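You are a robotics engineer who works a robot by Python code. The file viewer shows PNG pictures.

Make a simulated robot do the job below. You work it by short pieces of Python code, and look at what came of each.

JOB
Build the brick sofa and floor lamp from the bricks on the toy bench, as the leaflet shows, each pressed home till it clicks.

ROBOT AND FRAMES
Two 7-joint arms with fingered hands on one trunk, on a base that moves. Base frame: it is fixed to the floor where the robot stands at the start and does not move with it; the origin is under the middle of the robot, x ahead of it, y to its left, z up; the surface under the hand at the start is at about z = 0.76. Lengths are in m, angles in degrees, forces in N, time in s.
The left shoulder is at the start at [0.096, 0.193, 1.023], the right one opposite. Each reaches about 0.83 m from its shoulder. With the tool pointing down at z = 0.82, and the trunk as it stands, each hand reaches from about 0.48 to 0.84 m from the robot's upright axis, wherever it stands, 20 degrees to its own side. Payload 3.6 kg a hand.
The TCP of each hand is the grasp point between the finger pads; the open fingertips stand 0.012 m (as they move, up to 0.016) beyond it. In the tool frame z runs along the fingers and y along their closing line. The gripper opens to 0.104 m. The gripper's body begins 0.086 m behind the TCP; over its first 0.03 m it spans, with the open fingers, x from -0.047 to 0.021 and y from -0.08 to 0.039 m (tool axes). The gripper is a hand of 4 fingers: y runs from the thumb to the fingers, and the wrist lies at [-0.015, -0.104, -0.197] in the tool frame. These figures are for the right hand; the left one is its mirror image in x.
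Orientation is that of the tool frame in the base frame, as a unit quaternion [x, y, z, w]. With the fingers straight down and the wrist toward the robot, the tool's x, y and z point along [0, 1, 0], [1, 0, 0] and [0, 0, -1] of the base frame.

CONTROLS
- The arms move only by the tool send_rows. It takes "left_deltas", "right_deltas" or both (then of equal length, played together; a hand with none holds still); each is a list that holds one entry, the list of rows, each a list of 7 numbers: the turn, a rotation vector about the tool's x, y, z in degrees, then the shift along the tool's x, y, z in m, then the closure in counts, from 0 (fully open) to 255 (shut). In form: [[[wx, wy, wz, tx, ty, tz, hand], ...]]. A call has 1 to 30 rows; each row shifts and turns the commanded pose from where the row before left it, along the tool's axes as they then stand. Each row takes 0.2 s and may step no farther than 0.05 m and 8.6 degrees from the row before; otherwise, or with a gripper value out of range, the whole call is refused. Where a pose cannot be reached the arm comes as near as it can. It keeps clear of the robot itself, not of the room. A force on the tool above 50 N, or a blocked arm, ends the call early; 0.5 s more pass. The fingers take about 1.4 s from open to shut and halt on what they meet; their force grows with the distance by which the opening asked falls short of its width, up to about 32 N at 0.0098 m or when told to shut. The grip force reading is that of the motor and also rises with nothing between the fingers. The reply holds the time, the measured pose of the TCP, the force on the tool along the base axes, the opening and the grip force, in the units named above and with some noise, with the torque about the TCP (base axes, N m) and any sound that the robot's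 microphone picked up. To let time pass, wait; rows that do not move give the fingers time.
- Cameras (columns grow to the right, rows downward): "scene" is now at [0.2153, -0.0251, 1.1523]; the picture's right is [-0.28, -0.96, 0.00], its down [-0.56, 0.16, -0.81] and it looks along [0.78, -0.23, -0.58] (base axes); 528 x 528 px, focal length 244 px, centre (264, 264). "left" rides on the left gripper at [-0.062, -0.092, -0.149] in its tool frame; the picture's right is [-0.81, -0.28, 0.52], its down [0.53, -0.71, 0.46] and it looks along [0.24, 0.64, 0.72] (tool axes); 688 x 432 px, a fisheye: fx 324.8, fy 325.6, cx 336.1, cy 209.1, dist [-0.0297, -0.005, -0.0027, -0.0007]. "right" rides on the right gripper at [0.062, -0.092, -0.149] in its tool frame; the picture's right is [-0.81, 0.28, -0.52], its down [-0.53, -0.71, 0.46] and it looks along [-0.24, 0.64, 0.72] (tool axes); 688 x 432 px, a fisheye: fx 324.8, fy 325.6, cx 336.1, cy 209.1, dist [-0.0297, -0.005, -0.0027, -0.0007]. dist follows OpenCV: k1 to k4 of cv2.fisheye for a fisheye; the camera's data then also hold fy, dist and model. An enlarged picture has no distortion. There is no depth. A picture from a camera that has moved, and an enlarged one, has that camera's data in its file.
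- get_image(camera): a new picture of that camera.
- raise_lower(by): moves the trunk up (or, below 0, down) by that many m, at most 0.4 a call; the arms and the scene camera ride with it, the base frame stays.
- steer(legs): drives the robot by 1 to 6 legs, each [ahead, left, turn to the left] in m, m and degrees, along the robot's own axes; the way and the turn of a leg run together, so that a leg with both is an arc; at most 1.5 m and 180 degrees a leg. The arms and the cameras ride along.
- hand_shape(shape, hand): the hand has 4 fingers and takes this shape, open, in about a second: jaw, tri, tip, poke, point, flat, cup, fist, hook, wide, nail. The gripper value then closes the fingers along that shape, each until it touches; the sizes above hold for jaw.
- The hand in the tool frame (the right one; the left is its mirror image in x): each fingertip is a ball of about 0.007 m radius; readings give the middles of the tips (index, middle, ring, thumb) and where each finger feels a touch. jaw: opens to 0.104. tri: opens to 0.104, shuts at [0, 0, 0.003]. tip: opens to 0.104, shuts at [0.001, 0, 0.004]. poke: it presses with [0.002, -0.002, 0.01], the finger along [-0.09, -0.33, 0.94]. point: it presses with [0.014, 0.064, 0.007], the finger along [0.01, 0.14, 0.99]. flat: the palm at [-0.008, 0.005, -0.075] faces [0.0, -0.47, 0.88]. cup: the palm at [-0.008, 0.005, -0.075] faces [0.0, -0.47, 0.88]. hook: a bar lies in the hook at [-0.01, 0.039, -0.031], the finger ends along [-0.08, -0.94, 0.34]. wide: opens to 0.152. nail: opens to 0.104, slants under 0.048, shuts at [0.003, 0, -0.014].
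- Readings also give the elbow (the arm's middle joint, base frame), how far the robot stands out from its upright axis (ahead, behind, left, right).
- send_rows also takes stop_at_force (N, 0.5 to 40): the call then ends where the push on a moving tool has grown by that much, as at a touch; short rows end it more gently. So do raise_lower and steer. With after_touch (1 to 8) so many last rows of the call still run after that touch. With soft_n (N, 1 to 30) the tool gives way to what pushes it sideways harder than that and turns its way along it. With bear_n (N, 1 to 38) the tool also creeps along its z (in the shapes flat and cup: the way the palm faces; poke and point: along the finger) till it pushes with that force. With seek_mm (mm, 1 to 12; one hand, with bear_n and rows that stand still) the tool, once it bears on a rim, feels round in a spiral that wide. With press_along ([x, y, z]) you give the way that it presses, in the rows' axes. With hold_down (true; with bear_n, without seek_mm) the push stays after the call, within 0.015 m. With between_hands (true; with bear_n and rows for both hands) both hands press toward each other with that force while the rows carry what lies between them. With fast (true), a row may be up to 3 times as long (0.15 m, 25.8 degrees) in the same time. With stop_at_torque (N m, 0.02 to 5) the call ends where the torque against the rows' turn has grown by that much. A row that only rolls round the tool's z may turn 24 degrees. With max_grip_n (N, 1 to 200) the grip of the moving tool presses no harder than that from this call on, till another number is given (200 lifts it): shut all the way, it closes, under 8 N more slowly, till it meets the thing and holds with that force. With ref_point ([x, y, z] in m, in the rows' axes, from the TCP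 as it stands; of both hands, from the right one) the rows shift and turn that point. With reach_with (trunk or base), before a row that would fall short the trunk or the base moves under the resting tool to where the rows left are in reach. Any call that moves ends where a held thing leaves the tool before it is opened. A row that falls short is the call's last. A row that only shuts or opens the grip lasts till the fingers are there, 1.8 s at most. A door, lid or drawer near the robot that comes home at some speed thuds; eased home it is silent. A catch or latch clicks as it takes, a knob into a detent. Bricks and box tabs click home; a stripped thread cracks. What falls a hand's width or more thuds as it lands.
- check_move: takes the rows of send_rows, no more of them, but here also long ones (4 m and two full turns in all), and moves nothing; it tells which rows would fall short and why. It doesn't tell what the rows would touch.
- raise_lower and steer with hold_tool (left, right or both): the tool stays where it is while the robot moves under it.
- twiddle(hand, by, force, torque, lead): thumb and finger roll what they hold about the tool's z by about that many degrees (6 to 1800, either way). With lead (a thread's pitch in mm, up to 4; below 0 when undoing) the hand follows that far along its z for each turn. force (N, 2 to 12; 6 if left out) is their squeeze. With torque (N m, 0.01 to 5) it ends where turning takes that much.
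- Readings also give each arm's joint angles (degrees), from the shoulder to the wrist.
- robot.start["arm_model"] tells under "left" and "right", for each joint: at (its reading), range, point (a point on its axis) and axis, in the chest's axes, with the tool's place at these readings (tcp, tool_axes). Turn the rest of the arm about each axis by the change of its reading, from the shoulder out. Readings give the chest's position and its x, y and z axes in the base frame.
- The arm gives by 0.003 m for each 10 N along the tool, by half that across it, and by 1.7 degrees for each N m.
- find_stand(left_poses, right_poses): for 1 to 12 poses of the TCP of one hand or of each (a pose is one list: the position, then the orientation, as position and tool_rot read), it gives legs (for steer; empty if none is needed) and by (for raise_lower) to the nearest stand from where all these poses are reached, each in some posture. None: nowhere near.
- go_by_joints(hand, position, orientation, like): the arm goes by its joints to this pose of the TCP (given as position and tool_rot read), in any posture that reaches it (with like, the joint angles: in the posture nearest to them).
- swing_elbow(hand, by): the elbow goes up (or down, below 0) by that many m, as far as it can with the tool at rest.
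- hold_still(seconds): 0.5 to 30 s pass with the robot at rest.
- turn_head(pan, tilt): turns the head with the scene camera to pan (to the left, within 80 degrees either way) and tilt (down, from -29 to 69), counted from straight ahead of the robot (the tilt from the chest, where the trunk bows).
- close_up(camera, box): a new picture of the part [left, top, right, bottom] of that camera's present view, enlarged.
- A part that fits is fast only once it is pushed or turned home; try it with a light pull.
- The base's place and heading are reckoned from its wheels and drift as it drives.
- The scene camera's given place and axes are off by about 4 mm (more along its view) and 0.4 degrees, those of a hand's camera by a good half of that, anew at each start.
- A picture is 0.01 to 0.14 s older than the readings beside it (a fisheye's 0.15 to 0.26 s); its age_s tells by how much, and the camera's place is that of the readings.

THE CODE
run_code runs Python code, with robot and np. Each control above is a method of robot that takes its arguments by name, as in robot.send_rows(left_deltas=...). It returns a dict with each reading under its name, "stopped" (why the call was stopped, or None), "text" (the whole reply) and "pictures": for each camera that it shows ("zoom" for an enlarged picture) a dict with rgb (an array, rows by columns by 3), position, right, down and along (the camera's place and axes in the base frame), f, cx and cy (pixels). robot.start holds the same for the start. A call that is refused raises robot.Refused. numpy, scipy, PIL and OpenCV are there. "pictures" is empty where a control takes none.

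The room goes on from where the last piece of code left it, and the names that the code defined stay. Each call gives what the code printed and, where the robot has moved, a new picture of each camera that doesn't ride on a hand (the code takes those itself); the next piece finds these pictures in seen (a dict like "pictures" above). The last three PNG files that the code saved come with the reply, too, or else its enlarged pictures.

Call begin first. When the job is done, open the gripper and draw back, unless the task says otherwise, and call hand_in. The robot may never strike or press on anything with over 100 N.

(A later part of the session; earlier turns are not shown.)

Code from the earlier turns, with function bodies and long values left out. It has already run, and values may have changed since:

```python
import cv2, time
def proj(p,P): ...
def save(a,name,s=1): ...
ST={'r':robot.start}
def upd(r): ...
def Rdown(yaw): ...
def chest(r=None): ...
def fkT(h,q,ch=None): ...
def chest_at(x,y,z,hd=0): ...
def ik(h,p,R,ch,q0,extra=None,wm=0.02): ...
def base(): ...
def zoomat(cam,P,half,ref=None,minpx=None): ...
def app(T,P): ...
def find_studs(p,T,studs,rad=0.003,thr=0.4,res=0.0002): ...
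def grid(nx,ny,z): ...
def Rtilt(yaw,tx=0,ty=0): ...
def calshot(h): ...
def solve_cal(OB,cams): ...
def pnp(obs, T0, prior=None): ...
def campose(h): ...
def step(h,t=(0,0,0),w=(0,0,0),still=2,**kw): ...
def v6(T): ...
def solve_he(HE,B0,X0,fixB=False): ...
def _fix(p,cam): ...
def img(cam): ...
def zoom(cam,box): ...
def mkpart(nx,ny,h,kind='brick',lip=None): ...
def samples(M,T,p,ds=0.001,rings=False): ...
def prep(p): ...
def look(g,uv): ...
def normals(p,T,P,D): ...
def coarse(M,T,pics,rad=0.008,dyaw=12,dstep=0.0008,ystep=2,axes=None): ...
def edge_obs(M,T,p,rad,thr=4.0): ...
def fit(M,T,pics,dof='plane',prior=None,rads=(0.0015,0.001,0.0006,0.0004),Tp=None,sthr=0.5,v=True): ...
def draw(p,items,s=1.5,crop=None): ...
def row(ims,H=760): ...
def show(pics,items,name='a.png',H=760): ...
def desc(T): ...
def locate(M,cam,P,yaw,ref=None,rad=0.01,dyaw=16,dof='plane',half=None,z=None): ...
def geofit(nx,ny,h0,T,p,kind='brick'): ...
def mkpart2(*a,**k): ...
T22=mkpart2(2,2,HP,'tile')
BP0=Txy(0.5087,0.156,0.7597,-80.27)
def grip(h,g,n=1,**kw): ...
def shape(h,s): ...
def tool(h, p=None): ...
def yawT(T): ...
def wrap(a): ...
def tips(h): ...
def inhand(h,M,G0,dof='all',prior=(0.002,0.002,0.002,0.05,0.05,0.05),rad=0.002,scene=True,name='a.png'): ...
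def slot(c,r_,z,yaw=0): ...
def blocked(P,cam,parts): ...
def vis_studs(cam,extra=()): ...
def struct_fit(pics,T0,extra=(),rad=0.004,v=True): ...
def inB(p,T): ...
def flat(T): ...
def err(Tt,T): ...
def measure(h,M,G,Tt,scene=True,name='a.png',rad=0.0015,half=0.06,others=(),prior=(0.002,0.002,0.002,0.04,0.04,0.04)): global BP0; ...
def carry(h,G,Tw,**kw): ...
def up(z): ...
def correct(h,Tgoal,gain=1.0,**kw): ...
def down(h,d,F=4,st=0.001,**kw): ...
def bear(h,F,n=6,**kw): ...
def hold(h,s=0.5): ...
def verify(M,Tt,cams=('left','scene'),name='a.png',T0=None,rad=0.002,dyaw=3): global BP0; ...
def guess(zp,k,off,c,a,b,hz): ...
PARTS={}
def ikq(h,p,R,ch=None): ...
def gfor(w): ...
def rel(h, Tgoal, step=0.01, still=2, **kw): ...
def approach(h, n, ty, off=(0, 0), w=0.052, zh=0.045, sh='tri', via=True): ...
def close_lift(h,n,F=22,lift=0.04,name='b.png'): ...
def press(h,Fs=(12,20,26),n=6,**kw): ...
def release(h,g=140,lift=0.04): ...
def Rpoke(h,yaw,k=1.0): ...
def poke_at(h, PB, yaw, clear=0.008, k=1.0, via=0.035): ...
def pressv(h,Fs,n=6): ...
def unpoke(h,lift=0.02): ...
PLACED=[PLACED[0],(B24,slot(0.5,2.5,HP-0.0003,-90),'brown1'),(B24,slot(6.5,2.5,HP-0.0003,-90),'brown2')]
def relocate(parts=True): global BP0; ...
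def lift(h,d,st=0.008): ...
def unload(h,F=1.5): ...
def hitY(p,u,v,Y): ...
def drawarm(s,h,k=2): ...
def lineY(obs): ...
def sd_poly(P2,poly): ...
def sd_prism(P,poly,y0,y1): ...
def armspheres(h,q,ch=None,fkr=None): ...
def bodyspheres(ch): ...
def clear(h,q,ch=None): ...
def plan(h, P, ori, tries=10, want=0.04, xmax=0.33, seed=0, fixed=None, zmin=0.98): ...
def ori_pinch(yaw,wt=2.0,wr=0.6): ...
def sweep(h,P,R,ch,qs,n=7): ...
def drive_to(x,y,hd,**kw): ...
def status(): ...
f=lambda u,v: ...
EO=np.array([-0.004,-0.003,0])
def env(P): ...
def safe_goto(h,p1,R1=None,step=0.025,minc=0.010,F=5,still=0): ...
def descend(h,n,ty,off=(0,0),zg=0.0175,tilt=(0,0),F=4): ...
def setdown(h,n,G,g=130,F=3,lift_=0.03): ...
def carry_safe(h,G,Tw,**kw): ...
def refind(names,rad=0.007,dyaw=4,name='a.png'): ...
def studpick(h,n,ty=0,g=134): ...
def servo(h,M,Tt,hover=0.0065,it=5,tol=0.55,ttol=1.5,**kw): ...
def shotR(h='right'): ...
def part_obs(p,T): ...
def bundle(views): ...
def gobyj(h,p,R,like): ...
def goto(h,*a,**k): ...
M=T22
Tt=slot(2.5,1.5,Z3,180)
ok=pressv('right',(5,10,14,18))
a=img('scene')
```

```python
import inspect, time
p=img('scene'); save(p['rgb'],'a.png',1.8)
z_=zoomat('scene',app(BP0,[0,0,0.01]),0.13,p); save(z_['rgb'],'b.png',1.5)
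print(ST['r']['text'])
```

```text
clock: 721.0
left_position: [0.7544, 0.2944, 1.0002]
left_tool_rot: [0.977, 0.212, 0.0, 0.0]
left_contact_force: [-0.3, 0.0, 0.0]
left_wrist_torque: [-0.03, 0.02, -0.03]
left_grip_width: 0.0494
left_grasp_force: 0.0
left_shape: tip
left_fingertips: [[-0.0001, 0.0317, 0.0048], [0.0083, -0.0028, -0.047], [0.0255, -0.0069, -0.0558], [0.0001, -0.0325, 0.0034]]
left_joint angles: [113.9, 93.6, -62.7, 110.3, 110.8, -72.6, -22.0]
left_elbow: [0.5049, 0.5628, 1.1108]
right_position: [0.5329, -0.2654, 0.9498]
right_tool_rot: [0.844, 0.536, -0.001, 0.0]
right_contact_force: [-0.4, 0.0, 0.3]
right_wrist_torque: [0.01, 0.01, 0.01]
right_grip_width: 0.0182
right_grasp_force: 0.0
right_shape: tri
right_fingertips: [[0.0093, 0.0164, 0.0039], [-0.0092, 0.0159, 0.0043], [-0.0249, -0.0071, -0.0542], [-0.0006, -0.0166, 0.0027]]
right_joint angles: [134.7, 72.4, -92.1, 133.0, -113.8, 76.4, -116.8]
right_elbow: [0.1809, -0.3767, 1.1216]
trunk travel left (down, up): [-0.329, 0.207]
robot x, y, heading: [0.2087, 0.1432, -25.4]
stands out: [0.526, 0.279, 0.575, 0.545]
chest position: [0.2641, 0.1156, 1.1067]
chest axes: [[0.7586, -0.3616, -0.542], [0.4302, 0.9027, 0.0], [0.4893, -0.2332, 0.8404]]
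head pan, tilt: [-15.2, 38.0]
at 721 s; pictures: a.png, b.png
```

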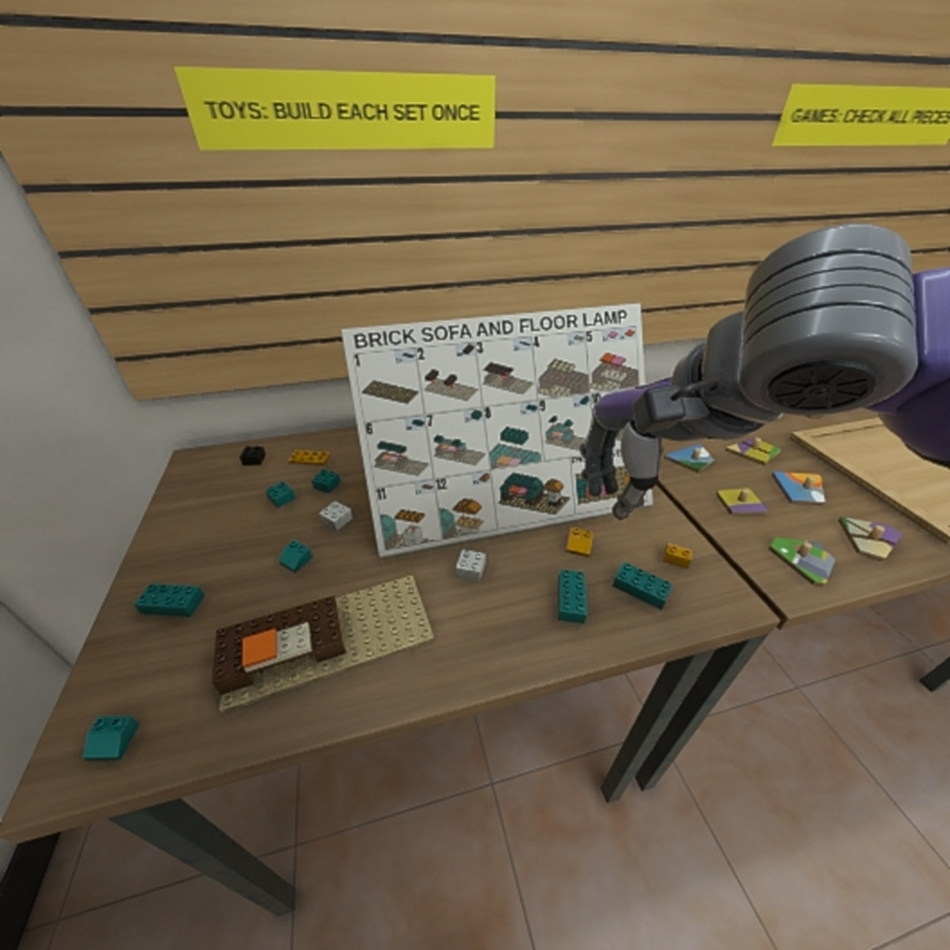

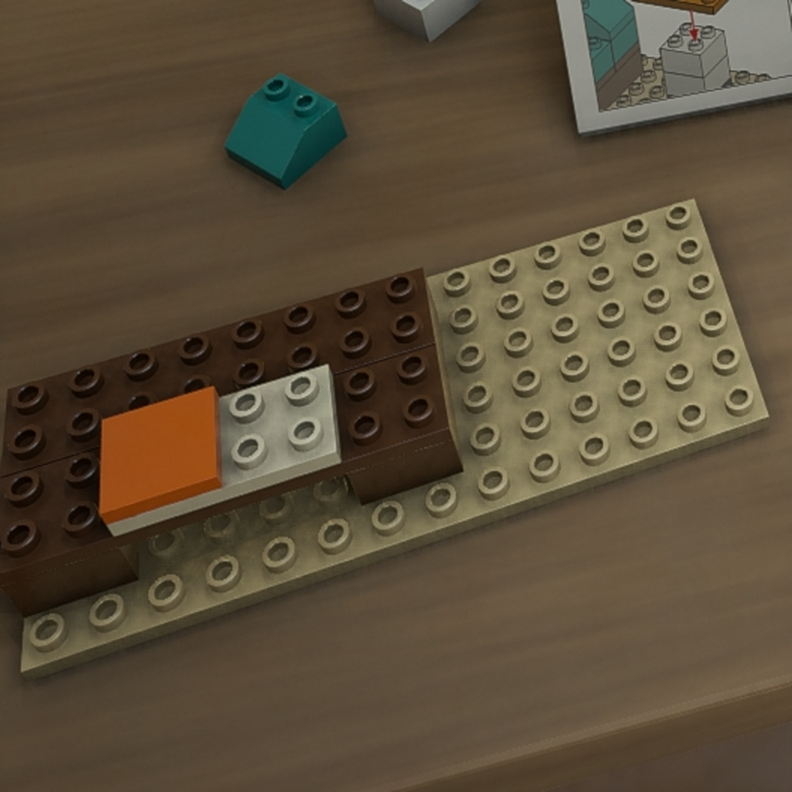

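```python
print(base(),chest()[0],EO)
ch=chest()
qc=np.array(ST['r']['right_joint angles'])
for P,yw in [((0.42,-0.40,1.05),90),((0.45,-0.45,1.02),96),((0.42,-0.46,1.0),96)]:
    for g0 in ([63,70,-61,100,-61,71,100],[90,70,-61,110,-80,71,120],[18,101,-12,89,-37,66,60]):
        q,e,m=ik('right',np.array(P),Rdown(yw),ch,np.array(g0,float)); print(P,yw,q.round(0),round(e,4),round(m),clear('right',q))
# final pose check
Pk=PARTS['pink'][1]; print(desc(Pk))
for st_ in [(0.30,-0.09,1.105,26),(0.28,-0.10,1.105,26),(0.30,-0.12,1.105,20),(0.30,-0.16,1.105,20),(0.30,-0.2,1.105,20),(0.28,-0.25,1.105,20),(0.28,-0.3,1.105,20)]:
    c_=chest_at(*st_)
    for tilt_ in (0,8):
        R_=Rtilt(122,0,tilt_)
        q,e,m=ik('right',np.array([0.861,-0.313,0.775]),R_,c_,np.array([63,70,-61,73,-61,71,63.]))
        Cb,Rb=bodyspheres(c_)
        print(st_,tilt_,R_.as_matrix()[:,2].round(2),q.round(0),round(e,4),round(m),clear('right',q,c_),(env(Cb)-Rb[:,None]).min().round(3))
```

```text
[0.0027 0.0803 0.    ] [0.0646 0.0792 1.1067] [-0.004 -0.003  0.   ]
(0.42, -0.4, 1.05) 90 [ 154.   74. -101.   60.  -52.  115.   91.] 0.0 0 (0.298, 'fing', 'leaf')
(0.42, -0.4, 1.05) 90 [ 154.   74. -101.   60.  -52.  115.   91.] 0.0 0 (0.298, 'fing', 'leaf')
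(0.42, -0.4, 1.05) 90 [  9. 123.   6.  60. -19. 101.  71.] 0.0 14 (0.298, 'fing', 'leaf')
(0.45, -0.45, 1.02) 96 [ 158.   56. -147.   30.  -28.  115.   57.] 0.006 0 (0.267, 'fing', 'leaf')
(0.45, -0.45, 1.02) 96 [ 158.   56. -147.   30.  -28.  115.   57.] 0.006 0 (0.267, 'fing', 'leaf')
(0.45, -0.45, 1.02) 96 [-21. 132.   1.  27.  -0. 115.  48.] 0.004 0 (0.268, 'fing', 'leaf')
(0.42, -0.46, 1.0) 96 [ 159.   64. -137.   37.  -39.  115.   60.] 0.0 0 (0.268, 'fing', 'table')
(0.42, -0.46, 1.0) 96 [ 159.   64. -137.   37.  -39.  115.   60.] 0.0 0 (0.268, 'fing', 'table')
(0.42, -0.46, 1.0) 96 [-14. 124.   8.  37. -15. 111.  50.] 0.0 4 (0.268, 'fing', 'table')
xyz=[ 0.8608 -0.3131  0.7597] rpy=[ 0.   0.  32.1]
(0.3, -0.09, 1.105, 26) 0 [ 0.  0. -1.] [ 80.  78. -64.  74. -57.  85.  72.] 0.0 30 (0.002, 'wr2', 'wall') 0.069
(0.3, -0.09, 1.105, 26) 8 [-0.12 -0.07 -0.99] [100.  74. -87.  67. -54.  89.  74.] 0.0 26 (-0.02, 'wr2', 'wall') 0.069
(0.28, -0.1, 1.105, 26) 0 [ 0.  0. -1.] [ 89.  74. -71.  68. -57.  86.  71.] 0.0 29 (0.003, 'wr2', 'wall') 0.084
(0.28, -0.1, 1.105, 26) 8 [-0.12 -0.07 -0.99] [106.  69. -94.  61. -52.  90.  72.] 0.0 25 (-0.02, 'wr2', 'wall') 0.084
(0.3, -0.12, 1.105, 20) 0 [ 0.  0. -1.] [ 89.  67. -68.  74. -63.  86.  78.] 0.0 29 (0.001, 'wr2', 'wall') 0.071
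(0.3, -0.12, 1.105, 20) 8 [-0.12 -0.07 -0.99] [100.  62. -83.  66. -59.  90.  80.] 0.0 25 (-0.022, 'wr2', 'wall') 0.071
(0.3, -0.16, 1.105, 20) 0 [ 0.  0. -1.] [ 87.  63. -63.  77. -66.  85.  85.] 0.0 30 (-0.001, 'wr2', 'wall') 0.071
(0.3, -0.16, 1.105, 20) 8 [-0.12 -0.07 -0.99] [ 97.  59. -76.  69. -63.  90.  86.] 0.0 25 (-0.024, 'wr2', 'wall') 0.071
(0.3, -0.2, 1.105, 20) 0 [ 0.  0. -1.] [ 85.  59. -59.  78. -70.  85.  90.] 0.0 30 (-0.003, 'wr2', 'wall') 0.071
(0.3, -0.2, 1.105, 20) 8 [-0.12 -0.07 -0.99] [ 96.  55. -74.  70. -64.  88.  91.] 0.0 27 (-0.025, 'wr2', 'wall') 0.071
(0.28, -0.25, 1.105, 20) 0 [ 0.  0. -1.] [ 90.  50. -61.  72. -73.  85.  93.] 0.0 30 (-0.003, 'wr2', 'wall') 0.086
(0.28, -0.25, 1.105, 20) 8 [-0.12 -0.07 -0.99] [100.  46. -78.  62. -64.  87.  92.] 0.0 28 (-0.025, 'wr2', 'wall') 0.086
(0.28, -0.3, 1.105, 20) 0 [ 0.  0. -1.] [ 90.  43. -59.  71. -77.  85.  97.] 0.0 30 (-0.005, 'wr2', 'wall') 0.086
(0.28, -0.3, 1.105, 20) 8 [-0.12 -0.07 -0.99] [102.  40. -79.  60. -64.  85.  96.] 0.0 30 (-0.026, 'wr2', 'wall') 0.086
at 721 s; pictures: none, as the robot has not moved
```

```python
r=upd(robot.turn_head(pan=-35,tilt=69)); p=img('scene'); 
im=p['rgb'].copy(); im=cv2.resize(im,None,fx=1.8,fy=1.8)
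b=base()
for rr in (0.2,0.3):
    P=np.array([[b[0]+rr*np.cos(a),b[1]+rr*np.sin(a),0.2] for a in np.linspace(0,6.28,80)])
    for u,v in proj(p,P)*1.8:
        if 0<u<950 and 0<v<950: cv2.circle(im,(int(u),int(v)),2,(255,0,0),-1)
save(im,'a.png')
```

```text
at 722 s; pictures: scene, a.png
```

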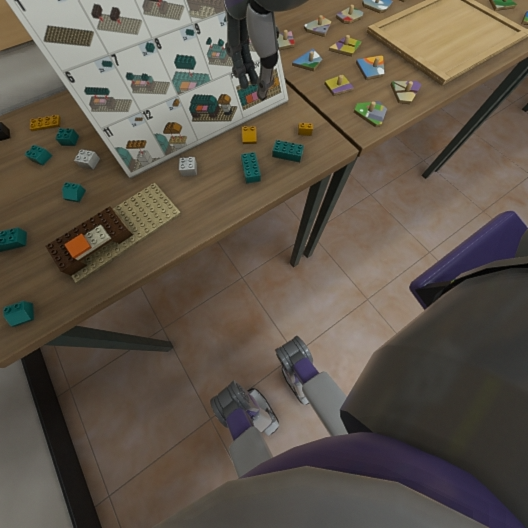

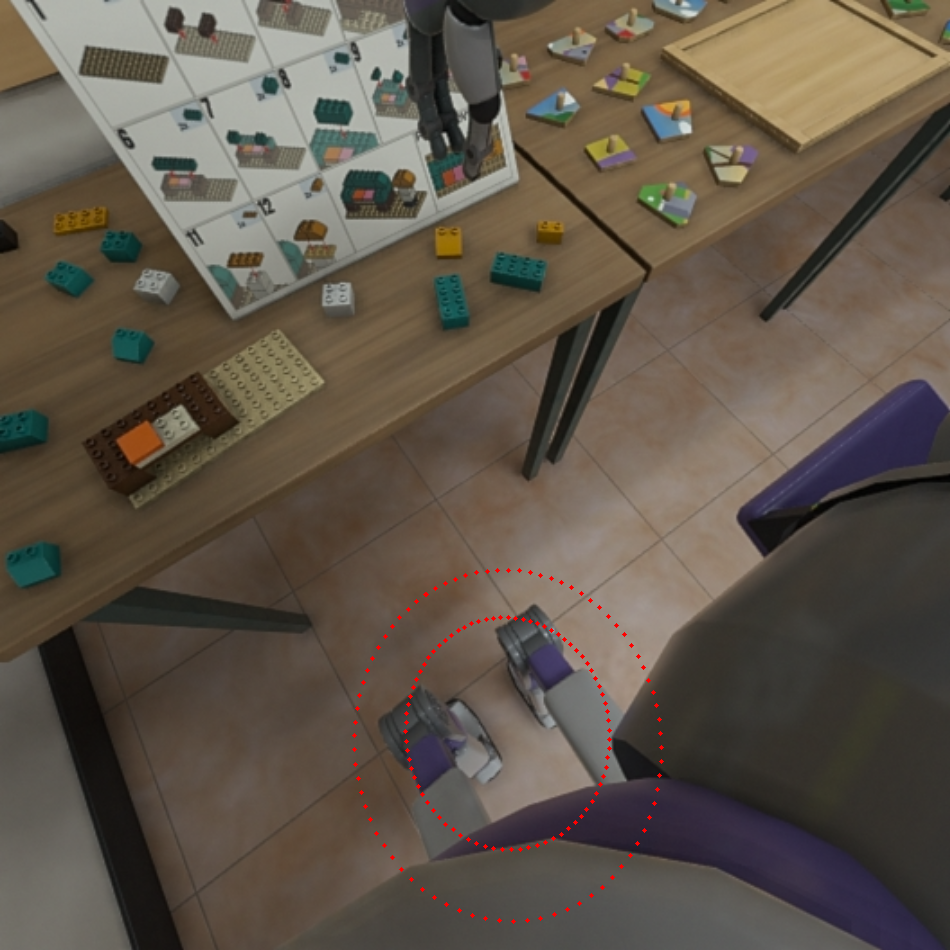

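```python
r=upd(robot.turn_head(pan=-30,tilt=35))
ch=chest()
for P,yw in [((0.40,-0.30,0.93),96),((0.38,-0.32,0.92),96),((0.42,-0.28,0.92),96)]:
    for g0 in ([63,70,-61,100,-61,71,100],[18,101,-12,89,-37,66,60]):
        q,e,m=ik('right',np.array(P),Rtilt(yw,0,-8),ch,np.array(g0,float)); print(P,yw,q.round(0),round(e,4),round(m),clear('right',q))
for st_ in [(0.30,-0.09,1.105,26),(0.28,-0.10,1.105,26),(0.30,-0.12,1.105,20),(0.28,-0.14,1.105,20),(0.26,-0.14,1.105,20)]:
    c_=chest_at(*st_)
    for tilt_ in (-8,-12):
        R_=Rtilt(122,0,tilt_)
        q,e,m=ik('right',np.array([0.861,-0.313,0.775]),R_,c_,np.array([63,70,-61,73,-61,71,63.]))
        Cb,Rb=bodyspheres(c_)
        print(st_,tilt_,R_.as_matrix()[:,2].round(2),q.round(0),round(e,4),round(m),clear('right',q,c_),(env(Cb)-Rb[:,None]).min().round(3))
        q,e,m=ik('right',np.array([0.80,-0.46,0.88]),R_,c_,q); print('        via',q.round(0),round(e,4),round(m),clear('right',q,c_))
        q,e,m=ik('right',np.array([0.62,-0.45,0.90]),R_,c_,q); print('        via',q.round(0),round(e,4),round(m),clear('right',q,c_))
```

```text
(0.4, -0.3, 0.93) 96 [115.  90. -77. 100. -53.  86.  92.] 0.0 29 (0.199, 'fing', 'table')
(0.4, -0.3, 0.93) 96 [ 29. 109.  -8. 100. -34.  72.  76.] 0.0 38 (0.199, 'fing', 'table')
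(0.38, -0.32, 0.92) 96 [ 71.  96. -39. 100. -48.  83.  84.] 0.0 32 (0.189, 'fing', 'table')
(0.38, -0.32, 0.92) 96 [ 36. 111. -20. 100. -31.  71.  70.] 0.0 36 (0.189, 'fing', 'table')
(0.42, -0.28, 0.92) 96 [ 88.  85. -49.  99. -56.  85.  95.] 0.0 30 (0.189, 'fing', 'table')
(0.42, -0.28, 0.92) 96 [ 16. 109.   4.  99. -34.  69.  78.] 0.0 38 (0.189, 'fing', 'table')
(0.3, -0.09, 1.105, 26) -8 [ 0.12  0.07 -0.99] [ 66.  83. -51.  80. -54.  77.  66.] 0.0 38 (0.026, 'wr2', 'wall') 0.069
        via [ 44. 112. -50.  77. -25.  85.  39.] 0.0 30 (0.077, 'h3', 'leaf')
        via [ 76. 139. -84. 113. -32.  77.  36.] 0.0 8 (0.094, 'fing', 'leaf')
(0.3, -0.09, 1.105, 26) -12 [ 0.18  0.11 -0.98] [ 63.  86. -51.  82. -50.  72.  62.] 0.0 43 (0.034, 'fing', 'wedge') 0.069
        via [ 57. 111. -58.  78. -28.  85.  39.] 0.0 30 (0.077, 'h3', 'leaf')
        via [ 98. 139. -87. 113. -42.  86.  45.] 0.0 8 (0.096, 'fing', 'leaf')
(0.28, -0.1, 1.105, 26) -8 [ 0.12  0.07 -0.99] [ 69.  78. -50.  75. -58.  81.  68.] 0.0 34 (0.026, 'wr2', 'wall') 0.084
        via [ 33. 111. -41.  73. -23.  85.  39.] 0.0 30 (0.077, 'h3', 'leaf')
        via [ 80. 135. -81. 113. -35.  79.  43.] 0.0 12 (0.094, 'fing', 'leaf')
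(0.28, -0.1, 1.105, 26) -12 [ 0.18  0.11 -0.98] [ 67.  81. -51.  78. -54.  76.  64.] 0.0 39 (0.034, 'fing', 'wedge') 0.084
        via [ 40. 111. -47.  75. -22.  83.  36.] 0.0 32 (0.077, 'h3', 'leaf')
        via [ 83. 137. -84. 113. -34.  78.  39.] 0.0 10 (0.096, 'fing', 'leaf')
(0.3, -0.12, 1.105, 20) -8 [ 0.12  0.07 -0.99] [ 73.  70. -49.  80. -66.  82.  76.] 0.0 33 (0.023, 'wr2', 'wall') 0.071
        via [ 36. 104. -27.  82. -36.  85.  53.] 0.0 30 (0.077, 'h3', 'leaf')
        via [102. 128. -82. 120. -46.  87.  62.] 0.0 19 (0.094, 'fing', 'leaf')
(0.3, -0.12, 1.105, 20) -12 [ 0.18  0.11 -0.98] [ 71.  72. -49.  83. -63.  77.  73.] 0.0 38 (0.034, 'fing', 'wedge') 0.071
        via [ 53. 102. -40.  84. -39.  85.  53.] 0.0 30 (0.077, 'h3', 'leaf')
        via [ 79. 133. -77. 120. -34.  74.  44.] 0.0 14 (0.096, 'fing', 'leaf')
(0.28, -0.14, 1.105, 20) -8 [ 0.12  0.07 -0.99] [ 76.  64. -48.  75. -70.  85.  77.] 0.0 30 (0.023, 'wr2', 'wall') 0.086
        via [ 21. 102.  -9.  80. -38.  85.  57.] 0.0 30 (0.077, 'h3', 'leaf')
        via [106. 124. -82. 120. -48.  86.  68.] 0.0 23 (0.094, 'fing', 'leaf')
(0.28, -0.14, 1.105, 20) -12 [ 0.18  0.11 -0.98] [ 74.  67. -48.  78. -67.  80.  75.] 0.0 35 (0.034, 'fing', 'wedge') 0.086
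        via [ 39.  99. -23.  82. -41.  85.  57.] 0.0 30 (0.077, 'h3', 'leaf')
        via [ 89. 128. -77. 121. -40.  76.  56.] 0.0 19 (0.096, 'fing', 'leaf')
(0.26, -0.14, 1.105, 20) -8 [ 0.12  0.07 -0.99] [ 85.  62. -57.  68. -67.  85.  74.] 0.0 30 (0.024, 'wr2', 'wall') 0.102
        via [ 130.   86. -103.   74.  -52.   95.   64.] 0.0 20 (0.077, 'h3', 'leaf')
        via [103. 120. -80. 117. -47.  86.  68.] 0.0 27 (0.094, 'fing', 'leaf')
(0.26, -0.14, 1.105, 20) -12 [ 0.18  0.11 -0.98] [ 78.  63. -48.  72. -69.  83.  73.] 0.0 32 (0.034, 'fing', 'wedge') 0.102
        via [ 96.  89. -68.  76. -52.  93.  62.] 0.0 22 (0.077, 'h3', 'leaf')
        via [109. 122. -84. 118. -48.  86.  66.] 0.0 25 (0.096, 'fing', 'leaf')
at 724 s; pictures: scene
```

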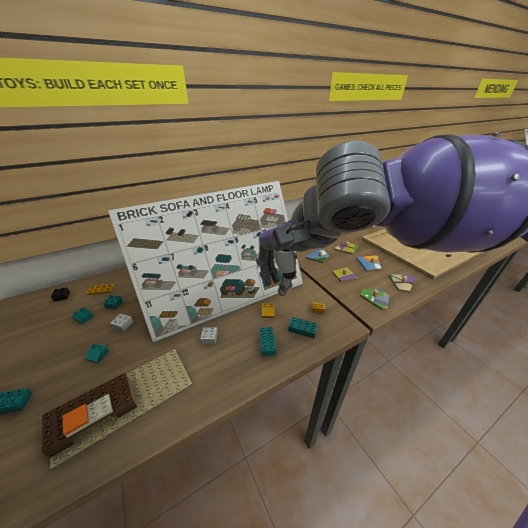

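```python
h='right'
r=goto(h,[0.38,-0.27,0.97],Rdown(10)); print(r['right_joint angles'])
q1,e,m=ik(h,np.array([0.38,-0.30,0.95]),Rtilt(98,0,-8),chest(),np.array([100,80,-70,105,-60,85,95.])); print(q1.round(0),e,m)
qa=np.array(r['right_joint angles']); w=(9,)
for s_ in np.linspace(0,1,21):
    q=qa+(q1-qa)*s_; w=min(w,clear(h,q))
print(w,[fkT(h,qa+(q1-qa)*s_)[0].round(2).tolist() for s_ in np.linspace(0,1,6)])
if w[0]>0.08:
    r=gobyj(h,np.array([0.38,-0.30,0.95]),Rtilt(98,0,-8),q1)
status()
```

```text
t=725.1 right p=[ 0.3796 -0.271   0.9705] yaw=9.7 z=[ 0.01   0.002 -1.   ] F=[ 0.2  0.1 -0.2] T=[-0.01 -0.    0.01] w=0.0182 gf=0.1 stop=None
[137.7, 105.7, -84.9, 135.2, -92.2, 71.1, -158.6]
[ 70.  95. -31. 102. -48.  87.  90.] 7.485963943975447e-06 28.04807413890987
(0.202, 'fing', 'table') [[0.38, -0.27, 0.97], [0.39, -0.25, 0.98], [0.41, -0.26, 0.99], [0.43, -0.29, 0.98], [0.41, -0.3, 0.96], [0.38, -0.3, 0.95]]
t=730.1 right p=[ 0.3792 -0.2997  0.9504] yaw=98.0 z=[ 0.138  0.019 -0.99 ] F=[-1.   0.4  0.1] T=[0.   0.04 0.01] w=0.0182 gf=0.1 stop=None
[71.7, 94.6, -32.6, 102.1, -48.2, 87.0, 89.7]
   left [0.4308 0.4508 1.0001] [119.6, 93.4, -67.6, 110.3, 110.5, -73.2, -21.8] (0.269, 'fing', 'table')
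   right [ 0.3792 -0.2997  0.9504] [71.7, 94.6, -32.6, 102.1, -48.2, 87.0, 89.7] (0.22, 'fing', 'table')
   body [0.474  0.4884 0.6498 0.338 ] [0.0655 0.0814 1.1064]
at 730 s; pictures: scene
```

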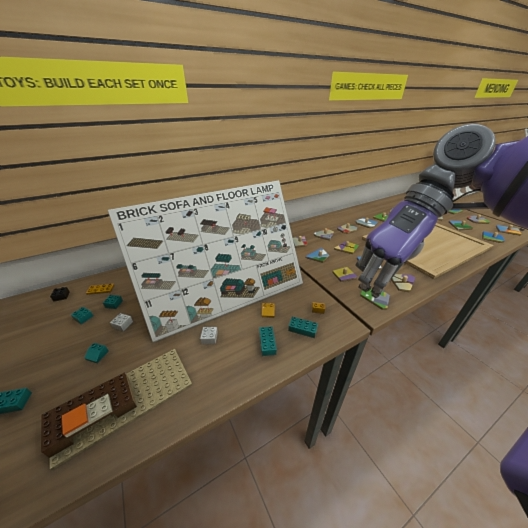

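```python
h='right'
drive_to(0.003,-0.10,0); status()
drive_to(0.21,-0.10,0); status()
```

```text
base [-0.0016 -0.1025 -0.2   ] None [0.486, 0.279, 0.575, 0.597]
   left [0.4315 0.2717 1.0011] [119.6, 93.4, -67.6, 110.3, 110.5, -73.2, -21.7] (0.267, 'fing', 'table')
   right [ 0.3799 -0.4793  0.9499] [71.7, 94.6, -32.6, 102.1, -48.2, 87.0, 89.6] (0.219, 'fing', 'table')
   body [0.4739 0.4826 0.6503 0.3379] [ 0.0651 -0.0976  1.1054]
base [ 0.2075 -0.097   0.    ] None [0.486, 0.279, 0.575, 0.598]
   left [0.6403 0.274  0.9994] [119.6, 93.4, -67.6, 110.3, 110.5, -73.2, -21.8] (0.172, 'fing', 'leaf')
   right [ 0.589  -0.4746  0.9498] [71.7, 94.6, -32.6, 102.1, -48.2, 87.0, 89.6] (0.138, 'fing', 'leaf')
   body [0.2924 0.3095 0.4407 0.1578] [ 0.2746 -0.0961  1.1056]
at 734 s; pictures: scene
```

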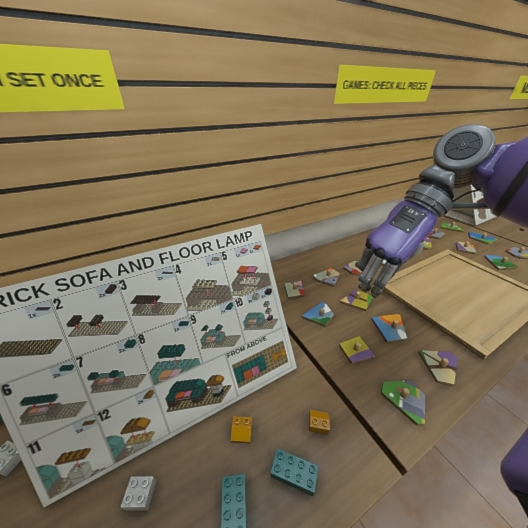

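```python
h='right'
ok=safe_goto(h,[0.68,-0.47,0.92],Rtilt(112,0,-8)); assert ok
drive_to(base()[0],base()[1],22,hold_tool='right'); status()
ok=safe_goto(h,[0.72,-0.46,0.90],Rtilt(122,0,-9)); assert ok
drive_to(0.28,-0.10,22,hold_tool='right'); status()
r=upd(robot.turn_head(pan=-45,tilt=30))
p=img(h); save(p['rgb'],'a.png',1.5)
```

```text
t=740.1 right p=[ 0.6793 -0.4704  0.9191] yaw=111.8 z=[ 0.132  0.051 -0.99 ] F=[ 1.3 -0.2 -0.4] T=[-0.01  0.02 -0.02] w=0.0182 gf=0.1 stop=None
   worst (0.076, 'fing', 'leaf') q [89.2, 64.2, -35.5, 77.9, -69.6, 109.7, 82.7]
base [ 0.2082 -0.094  22.3   ] None [0.486, 0.28, 0.575, 0.691]
   left [0.4666 0.411  0.9996] [120.0, 93.3, -67.1, 110.2, 110.7, -73.9, -21.5] (0.268, 'fing', 'table')
   right [ 0.6814 -0.4675  0.9202] [70.1, 112.9, -56.2, 85.7, -33.4, 86.1, 57.0] (0.073, 'fing', 'leaf')
   body [0.2936 0.301  0.4553 0.1518] [ 0.2709 -0.0697  1.1026]
t=746.4 right p=[ 0.7204 -0.4601  0.9021] yaw=122.3 z=[ 0.131  0.084 -0.988] F=[ 0.1 -0.3 -0.3] T=[0.   0.   0.02] w=0.0182 gf=0.0 stop=None
   worst (0.057, 'fing', 'leaf') q [66.3, 99.6, -43.4, 74.7, -44.1, 96.4, 54.8]
base [ 0.2795 -0.102  21.9   ] None [0.486, 0.28, 0.575, 0.671]
   left [0.5392 0.4049 0.9986] [120.0, 93.3, -67.1, 110.2, 110.7, -73.9, -21.5] (0.268, 'fing', 'table')
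   right [ 0.72   -0.459   0.9016] [69.3, 115.9, -60.2, 93.5, -33.3, 84.3, 48.2] (0.057, 'fing', 'leaf')
   body [0.2326 0.2407 0.385  0.0929] [ 0.3411 -0.0757  1.1025]
at 750 s; pictures: scene, a.png
```

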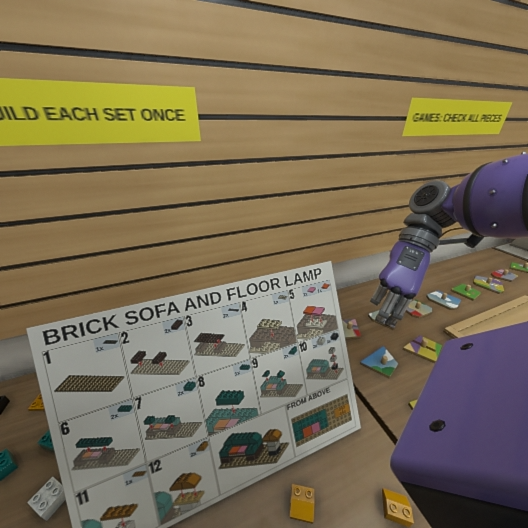

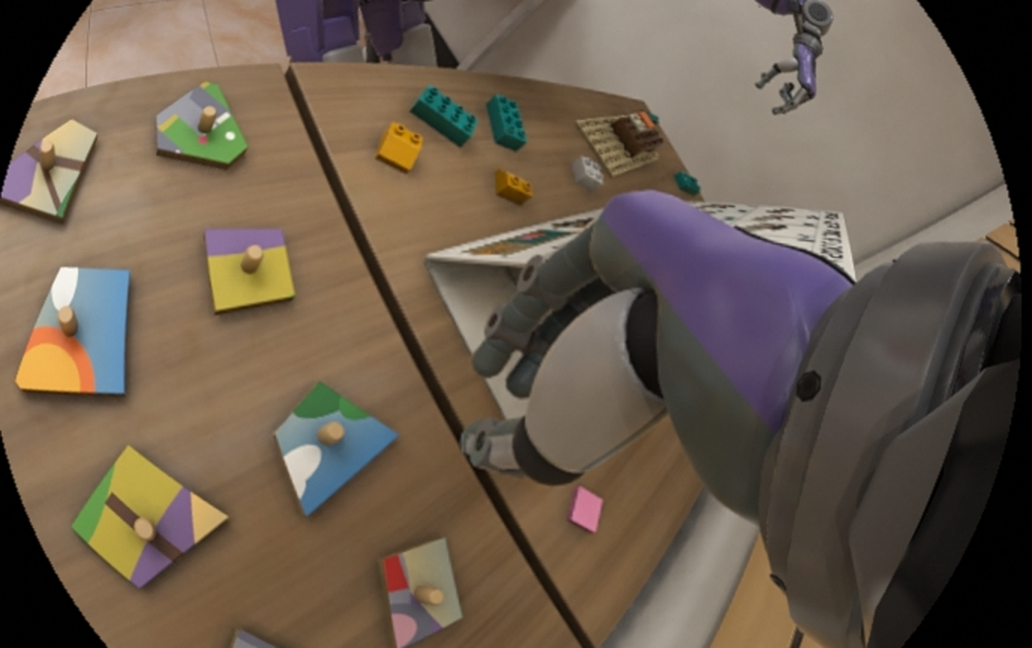

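```python
h='right'
p=img(h); M,T=PARTS['pink']
T,z_=locate(M,h,T[:3,3],yawT(T),p,rad=0.015,dyaw=8); PARTS['pink']=(M,T)
im=cv2.resize(p['rgb'],None,fx=1.8,fy=1.8)
def dl(im,p,A,B,s=1.8,c=(255,0,0)):
    for u,v in proj(p,np.linspace(A,B,25)+EO)*s:
        if 0<u<im.shape[1] and 0<v<im.shape[0]: cv2.circle(im,(int(u),int(v)),1,c,-1)
dl(im,p,[0.617,-0.345,0.765],[0.77,-0.345,1.027]); dl(im,p,[0.617,-0.345,0.762],[0.81,-0.345,0.762]); dl(im,p,[0.98,-0.5,0.76],[0.98,0.2,0.76],c=(0,0,255)); dl(im,p,[0.98,-0.5,0.85],[0.98,0.2,0.85],c=(0,0,255))
save(im,'a.png'); show([z_],[(M,T)],'b.png',500)
s=img('scene'); im=cv2.resize(s['rgb'],None,fx=1.8,fy=1.8); dl(im,s,[0.617,-0.345,0.765],[0.77,-0.345,1.027]); dl(im,s,[0.77,0.084,1.027],[0.77,-0.345,1.027])
C_,R_=armspheres(h,ST['r']['right_joint angles'])
for c_,r_ in zip(C_,R_):
    if (c_-s['position'])@s['along']>0.1:
        u,v=proj(s,c_)[0]*1.8; cv2.circle(im,(int(u),int(v)),int(r_/((c_-s['position'])@s['along'])*244*1.8),(0,255,0),1)
save(im,'c.png')
```

```text
fit inl/edges/studs [(180, 183, 0)]
   xyz=[ 0.8634 -0.3088  0.7597] rpy=[ 0.   0.  32.3] 22.7
at 750 s; pictures: a.png, b.png, c.png
```

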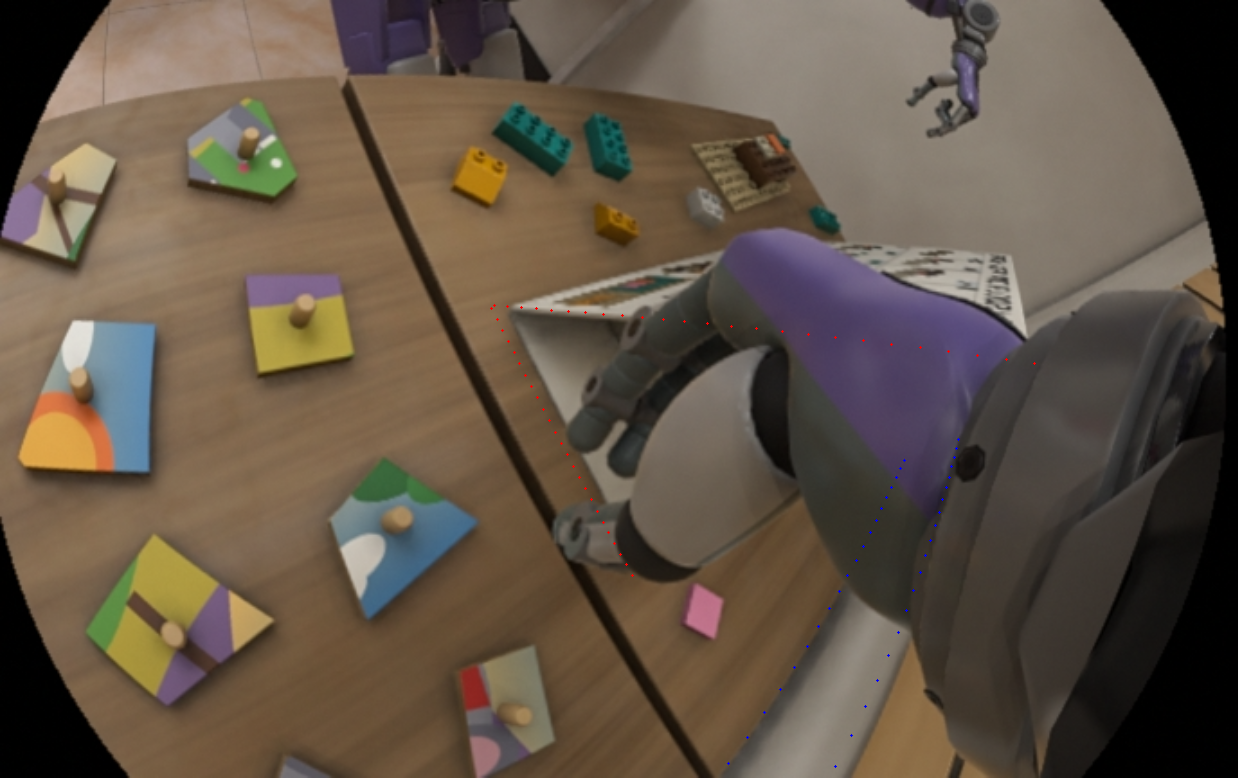

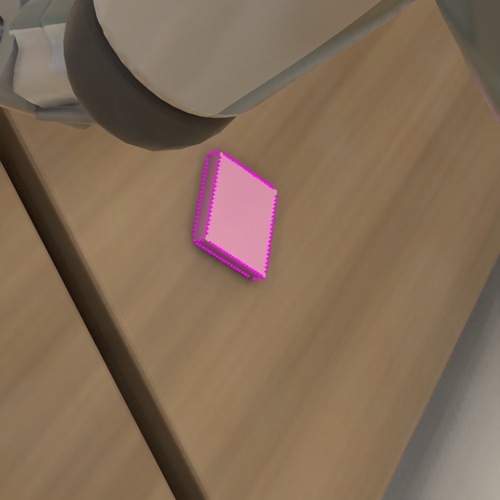

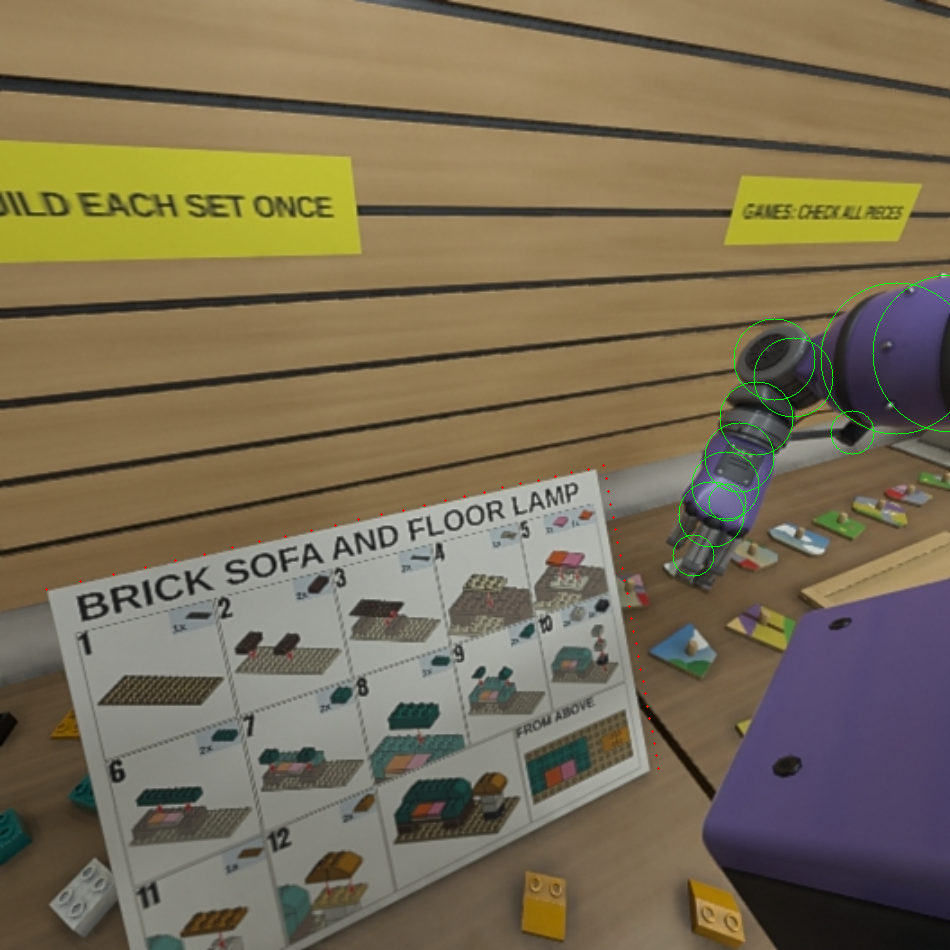

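```python
EO=np.array([0.002,0.003,0])
r=upd(robot.turn_head(pan=-22,tilt=42))
s=img('scene')
def leafP(u,v): return np.array([0.617+(0.77-0.617)*v,0.084+(-0.345-0.084)*u,0.765+(1.027-0.765)*v])
ims=[]
for (u,v) in [(0.1,0.45),(0.3,0.45),(0.5,0.45),(0.7,0.45),(0.9,0.45),(0.1,0.17),(0.3,0.17),(0.55,0.17),(0.83,0.17),(0.9,0.73)]:
    z_=zoomat('scene',leafP(u,v),0.055 if not (v<0.2 and u>0.5) else 0.068,s); ims.append(cv2.resize(z_['rgb'],(600,600),interpolation=cv2.INTER_CUBIC))
save(np.vstack([np.hstack(ims[0:2]),np.hstack(ims[2:4])]),'a.png'); save(np.vstack([np.hstack([ims[4],ims[9]]),np.hstack(ims[5:7])]),'b.png'); save(cv2.resize(np.hstack(ims[7:9]),None,fx=1.3,fy=1.3),'c.png')
```

```text
at 751 s; pictures: scene, a.png, b.png, c.png
```

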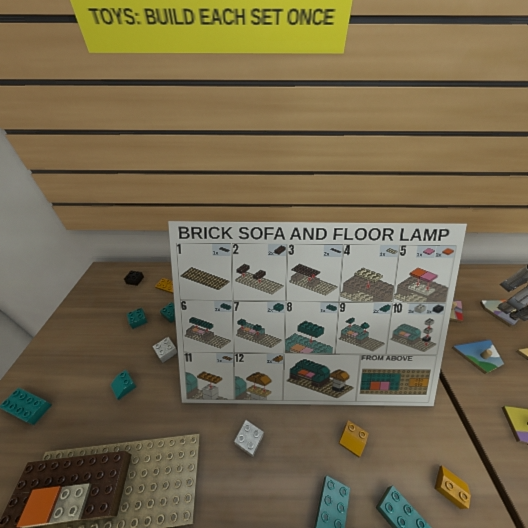

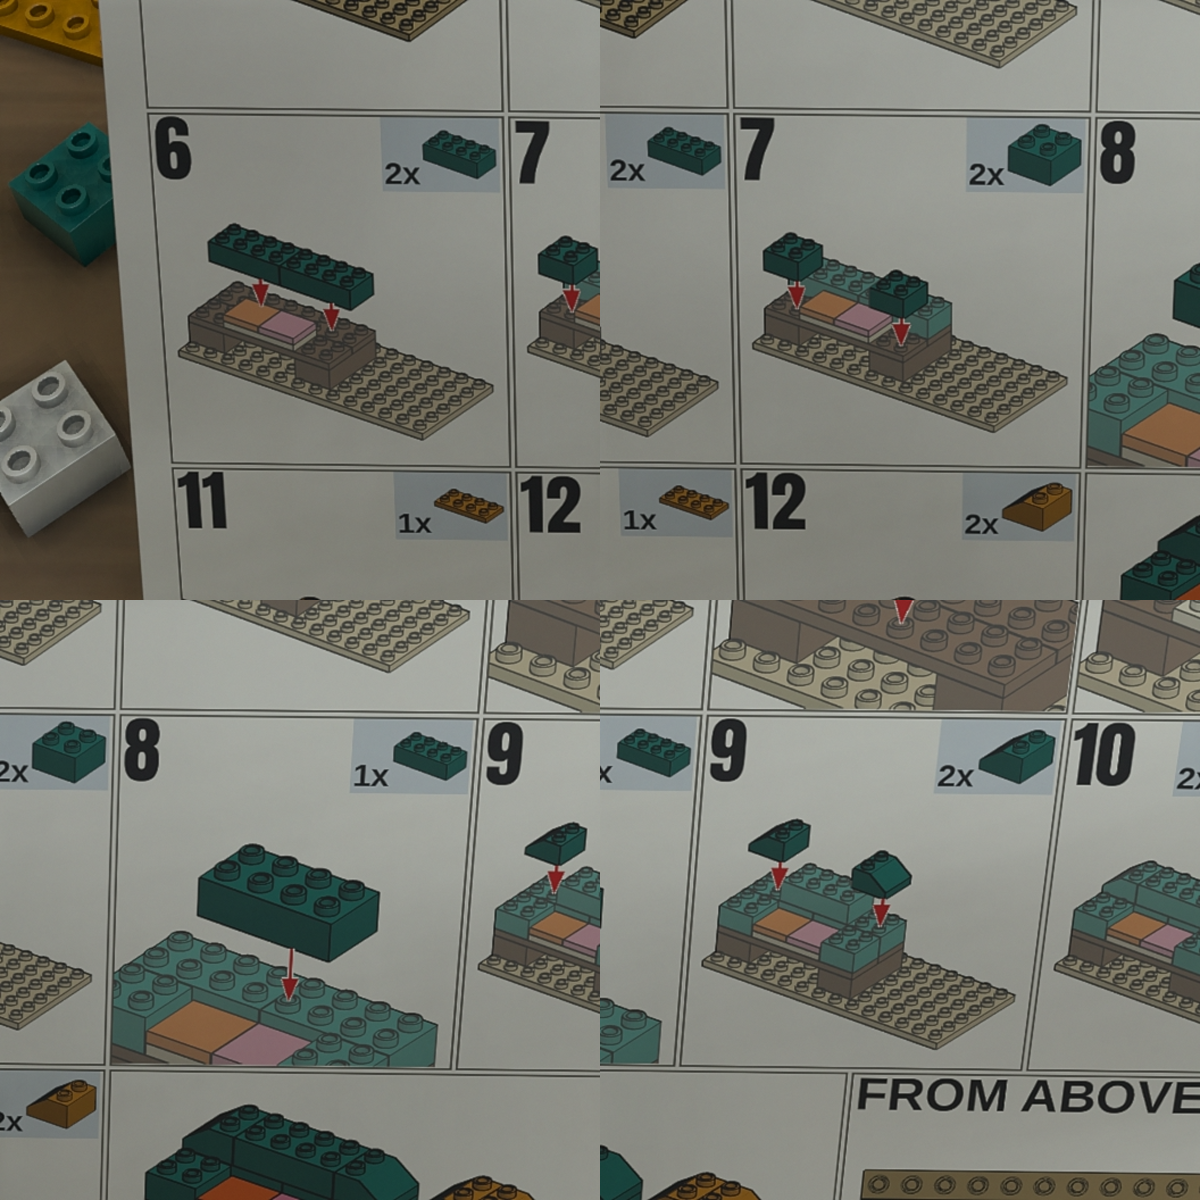

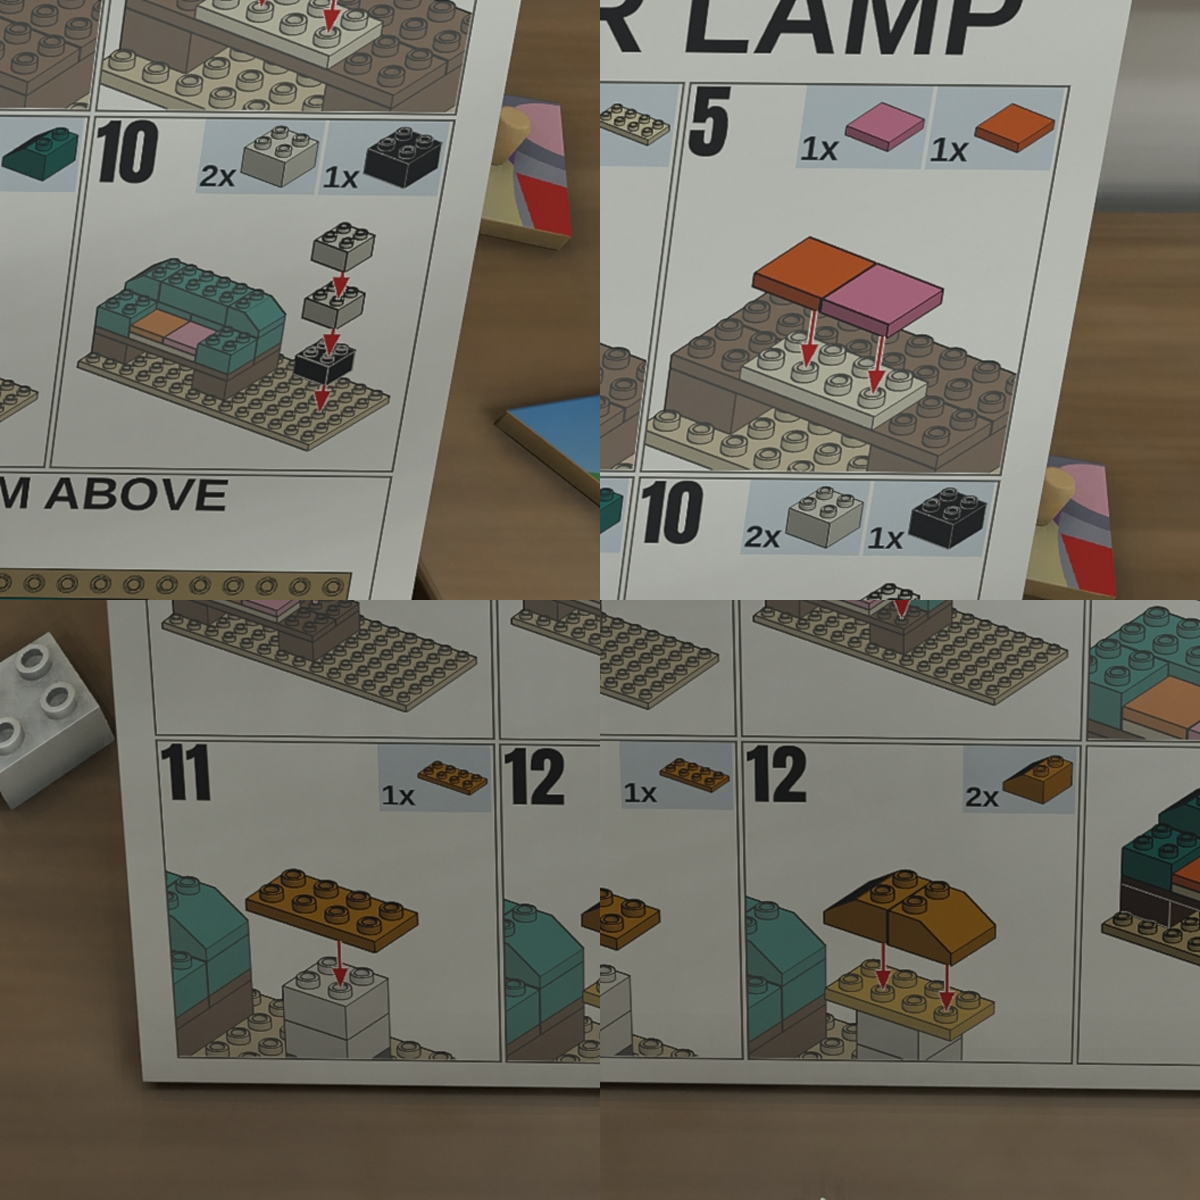

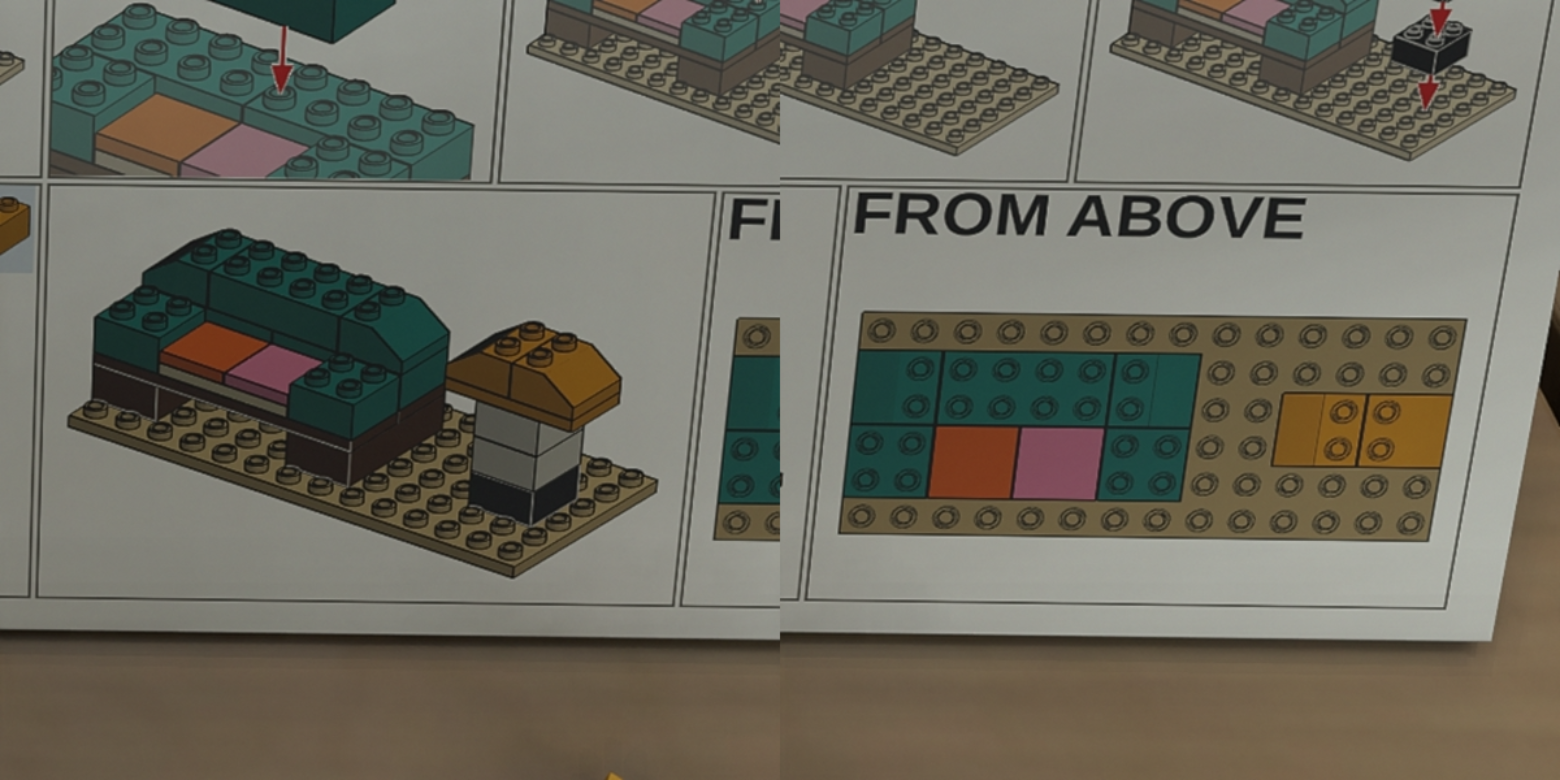

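```python
h='right'
r=upd(robot.turn_head(pan=-45,tilt=33))
ok=safe_goto(h,[0.82,-0.47,0.88]); assert ok
shape(h,'nail'); 
for g in (140,150,160):
    r=grip(h,g,2,max_grip_n=20); print(g,r['right_grip_width']); tips(h)
```

```text
t=758.4 right p=[ 0.8194 -0.4711  0.8811] yaw=122.3 z=[ 0.131  0.084 -0.988] F=[-0.2 -0.2  0. ] T=[-0.   -0.01 -0.01] w=0.0182 gf=0.0 stop=None
   worst (0.065, 'fing', 'leaf') q [66.5, 89.6, -35.7, 64.8, -53.9, 102.3, 55.3]
140 0.0487
   tips [[1.0, 30.8, -13.5], [-9.0, -4.2, -46.8], [-24.9, -7.1, -54.2], [1.0, -30.6, -14.9]] touch None
150 0.0439
   tips [[1.5, 29.3, -14.1], [-9.0, -4.2, -46.8], [-24.9, -7.1, -54.2], [0.3, -29.5, -14.7]] touch None
160 0.0381
   tips [[2.2, 26.9, -13.8], [-9.0, -4.2, -46.8], [-24.9, -7.1, -54.2], [0.9, -26.9, -15.4]] touch None
at 763 s; pictures: scene
```

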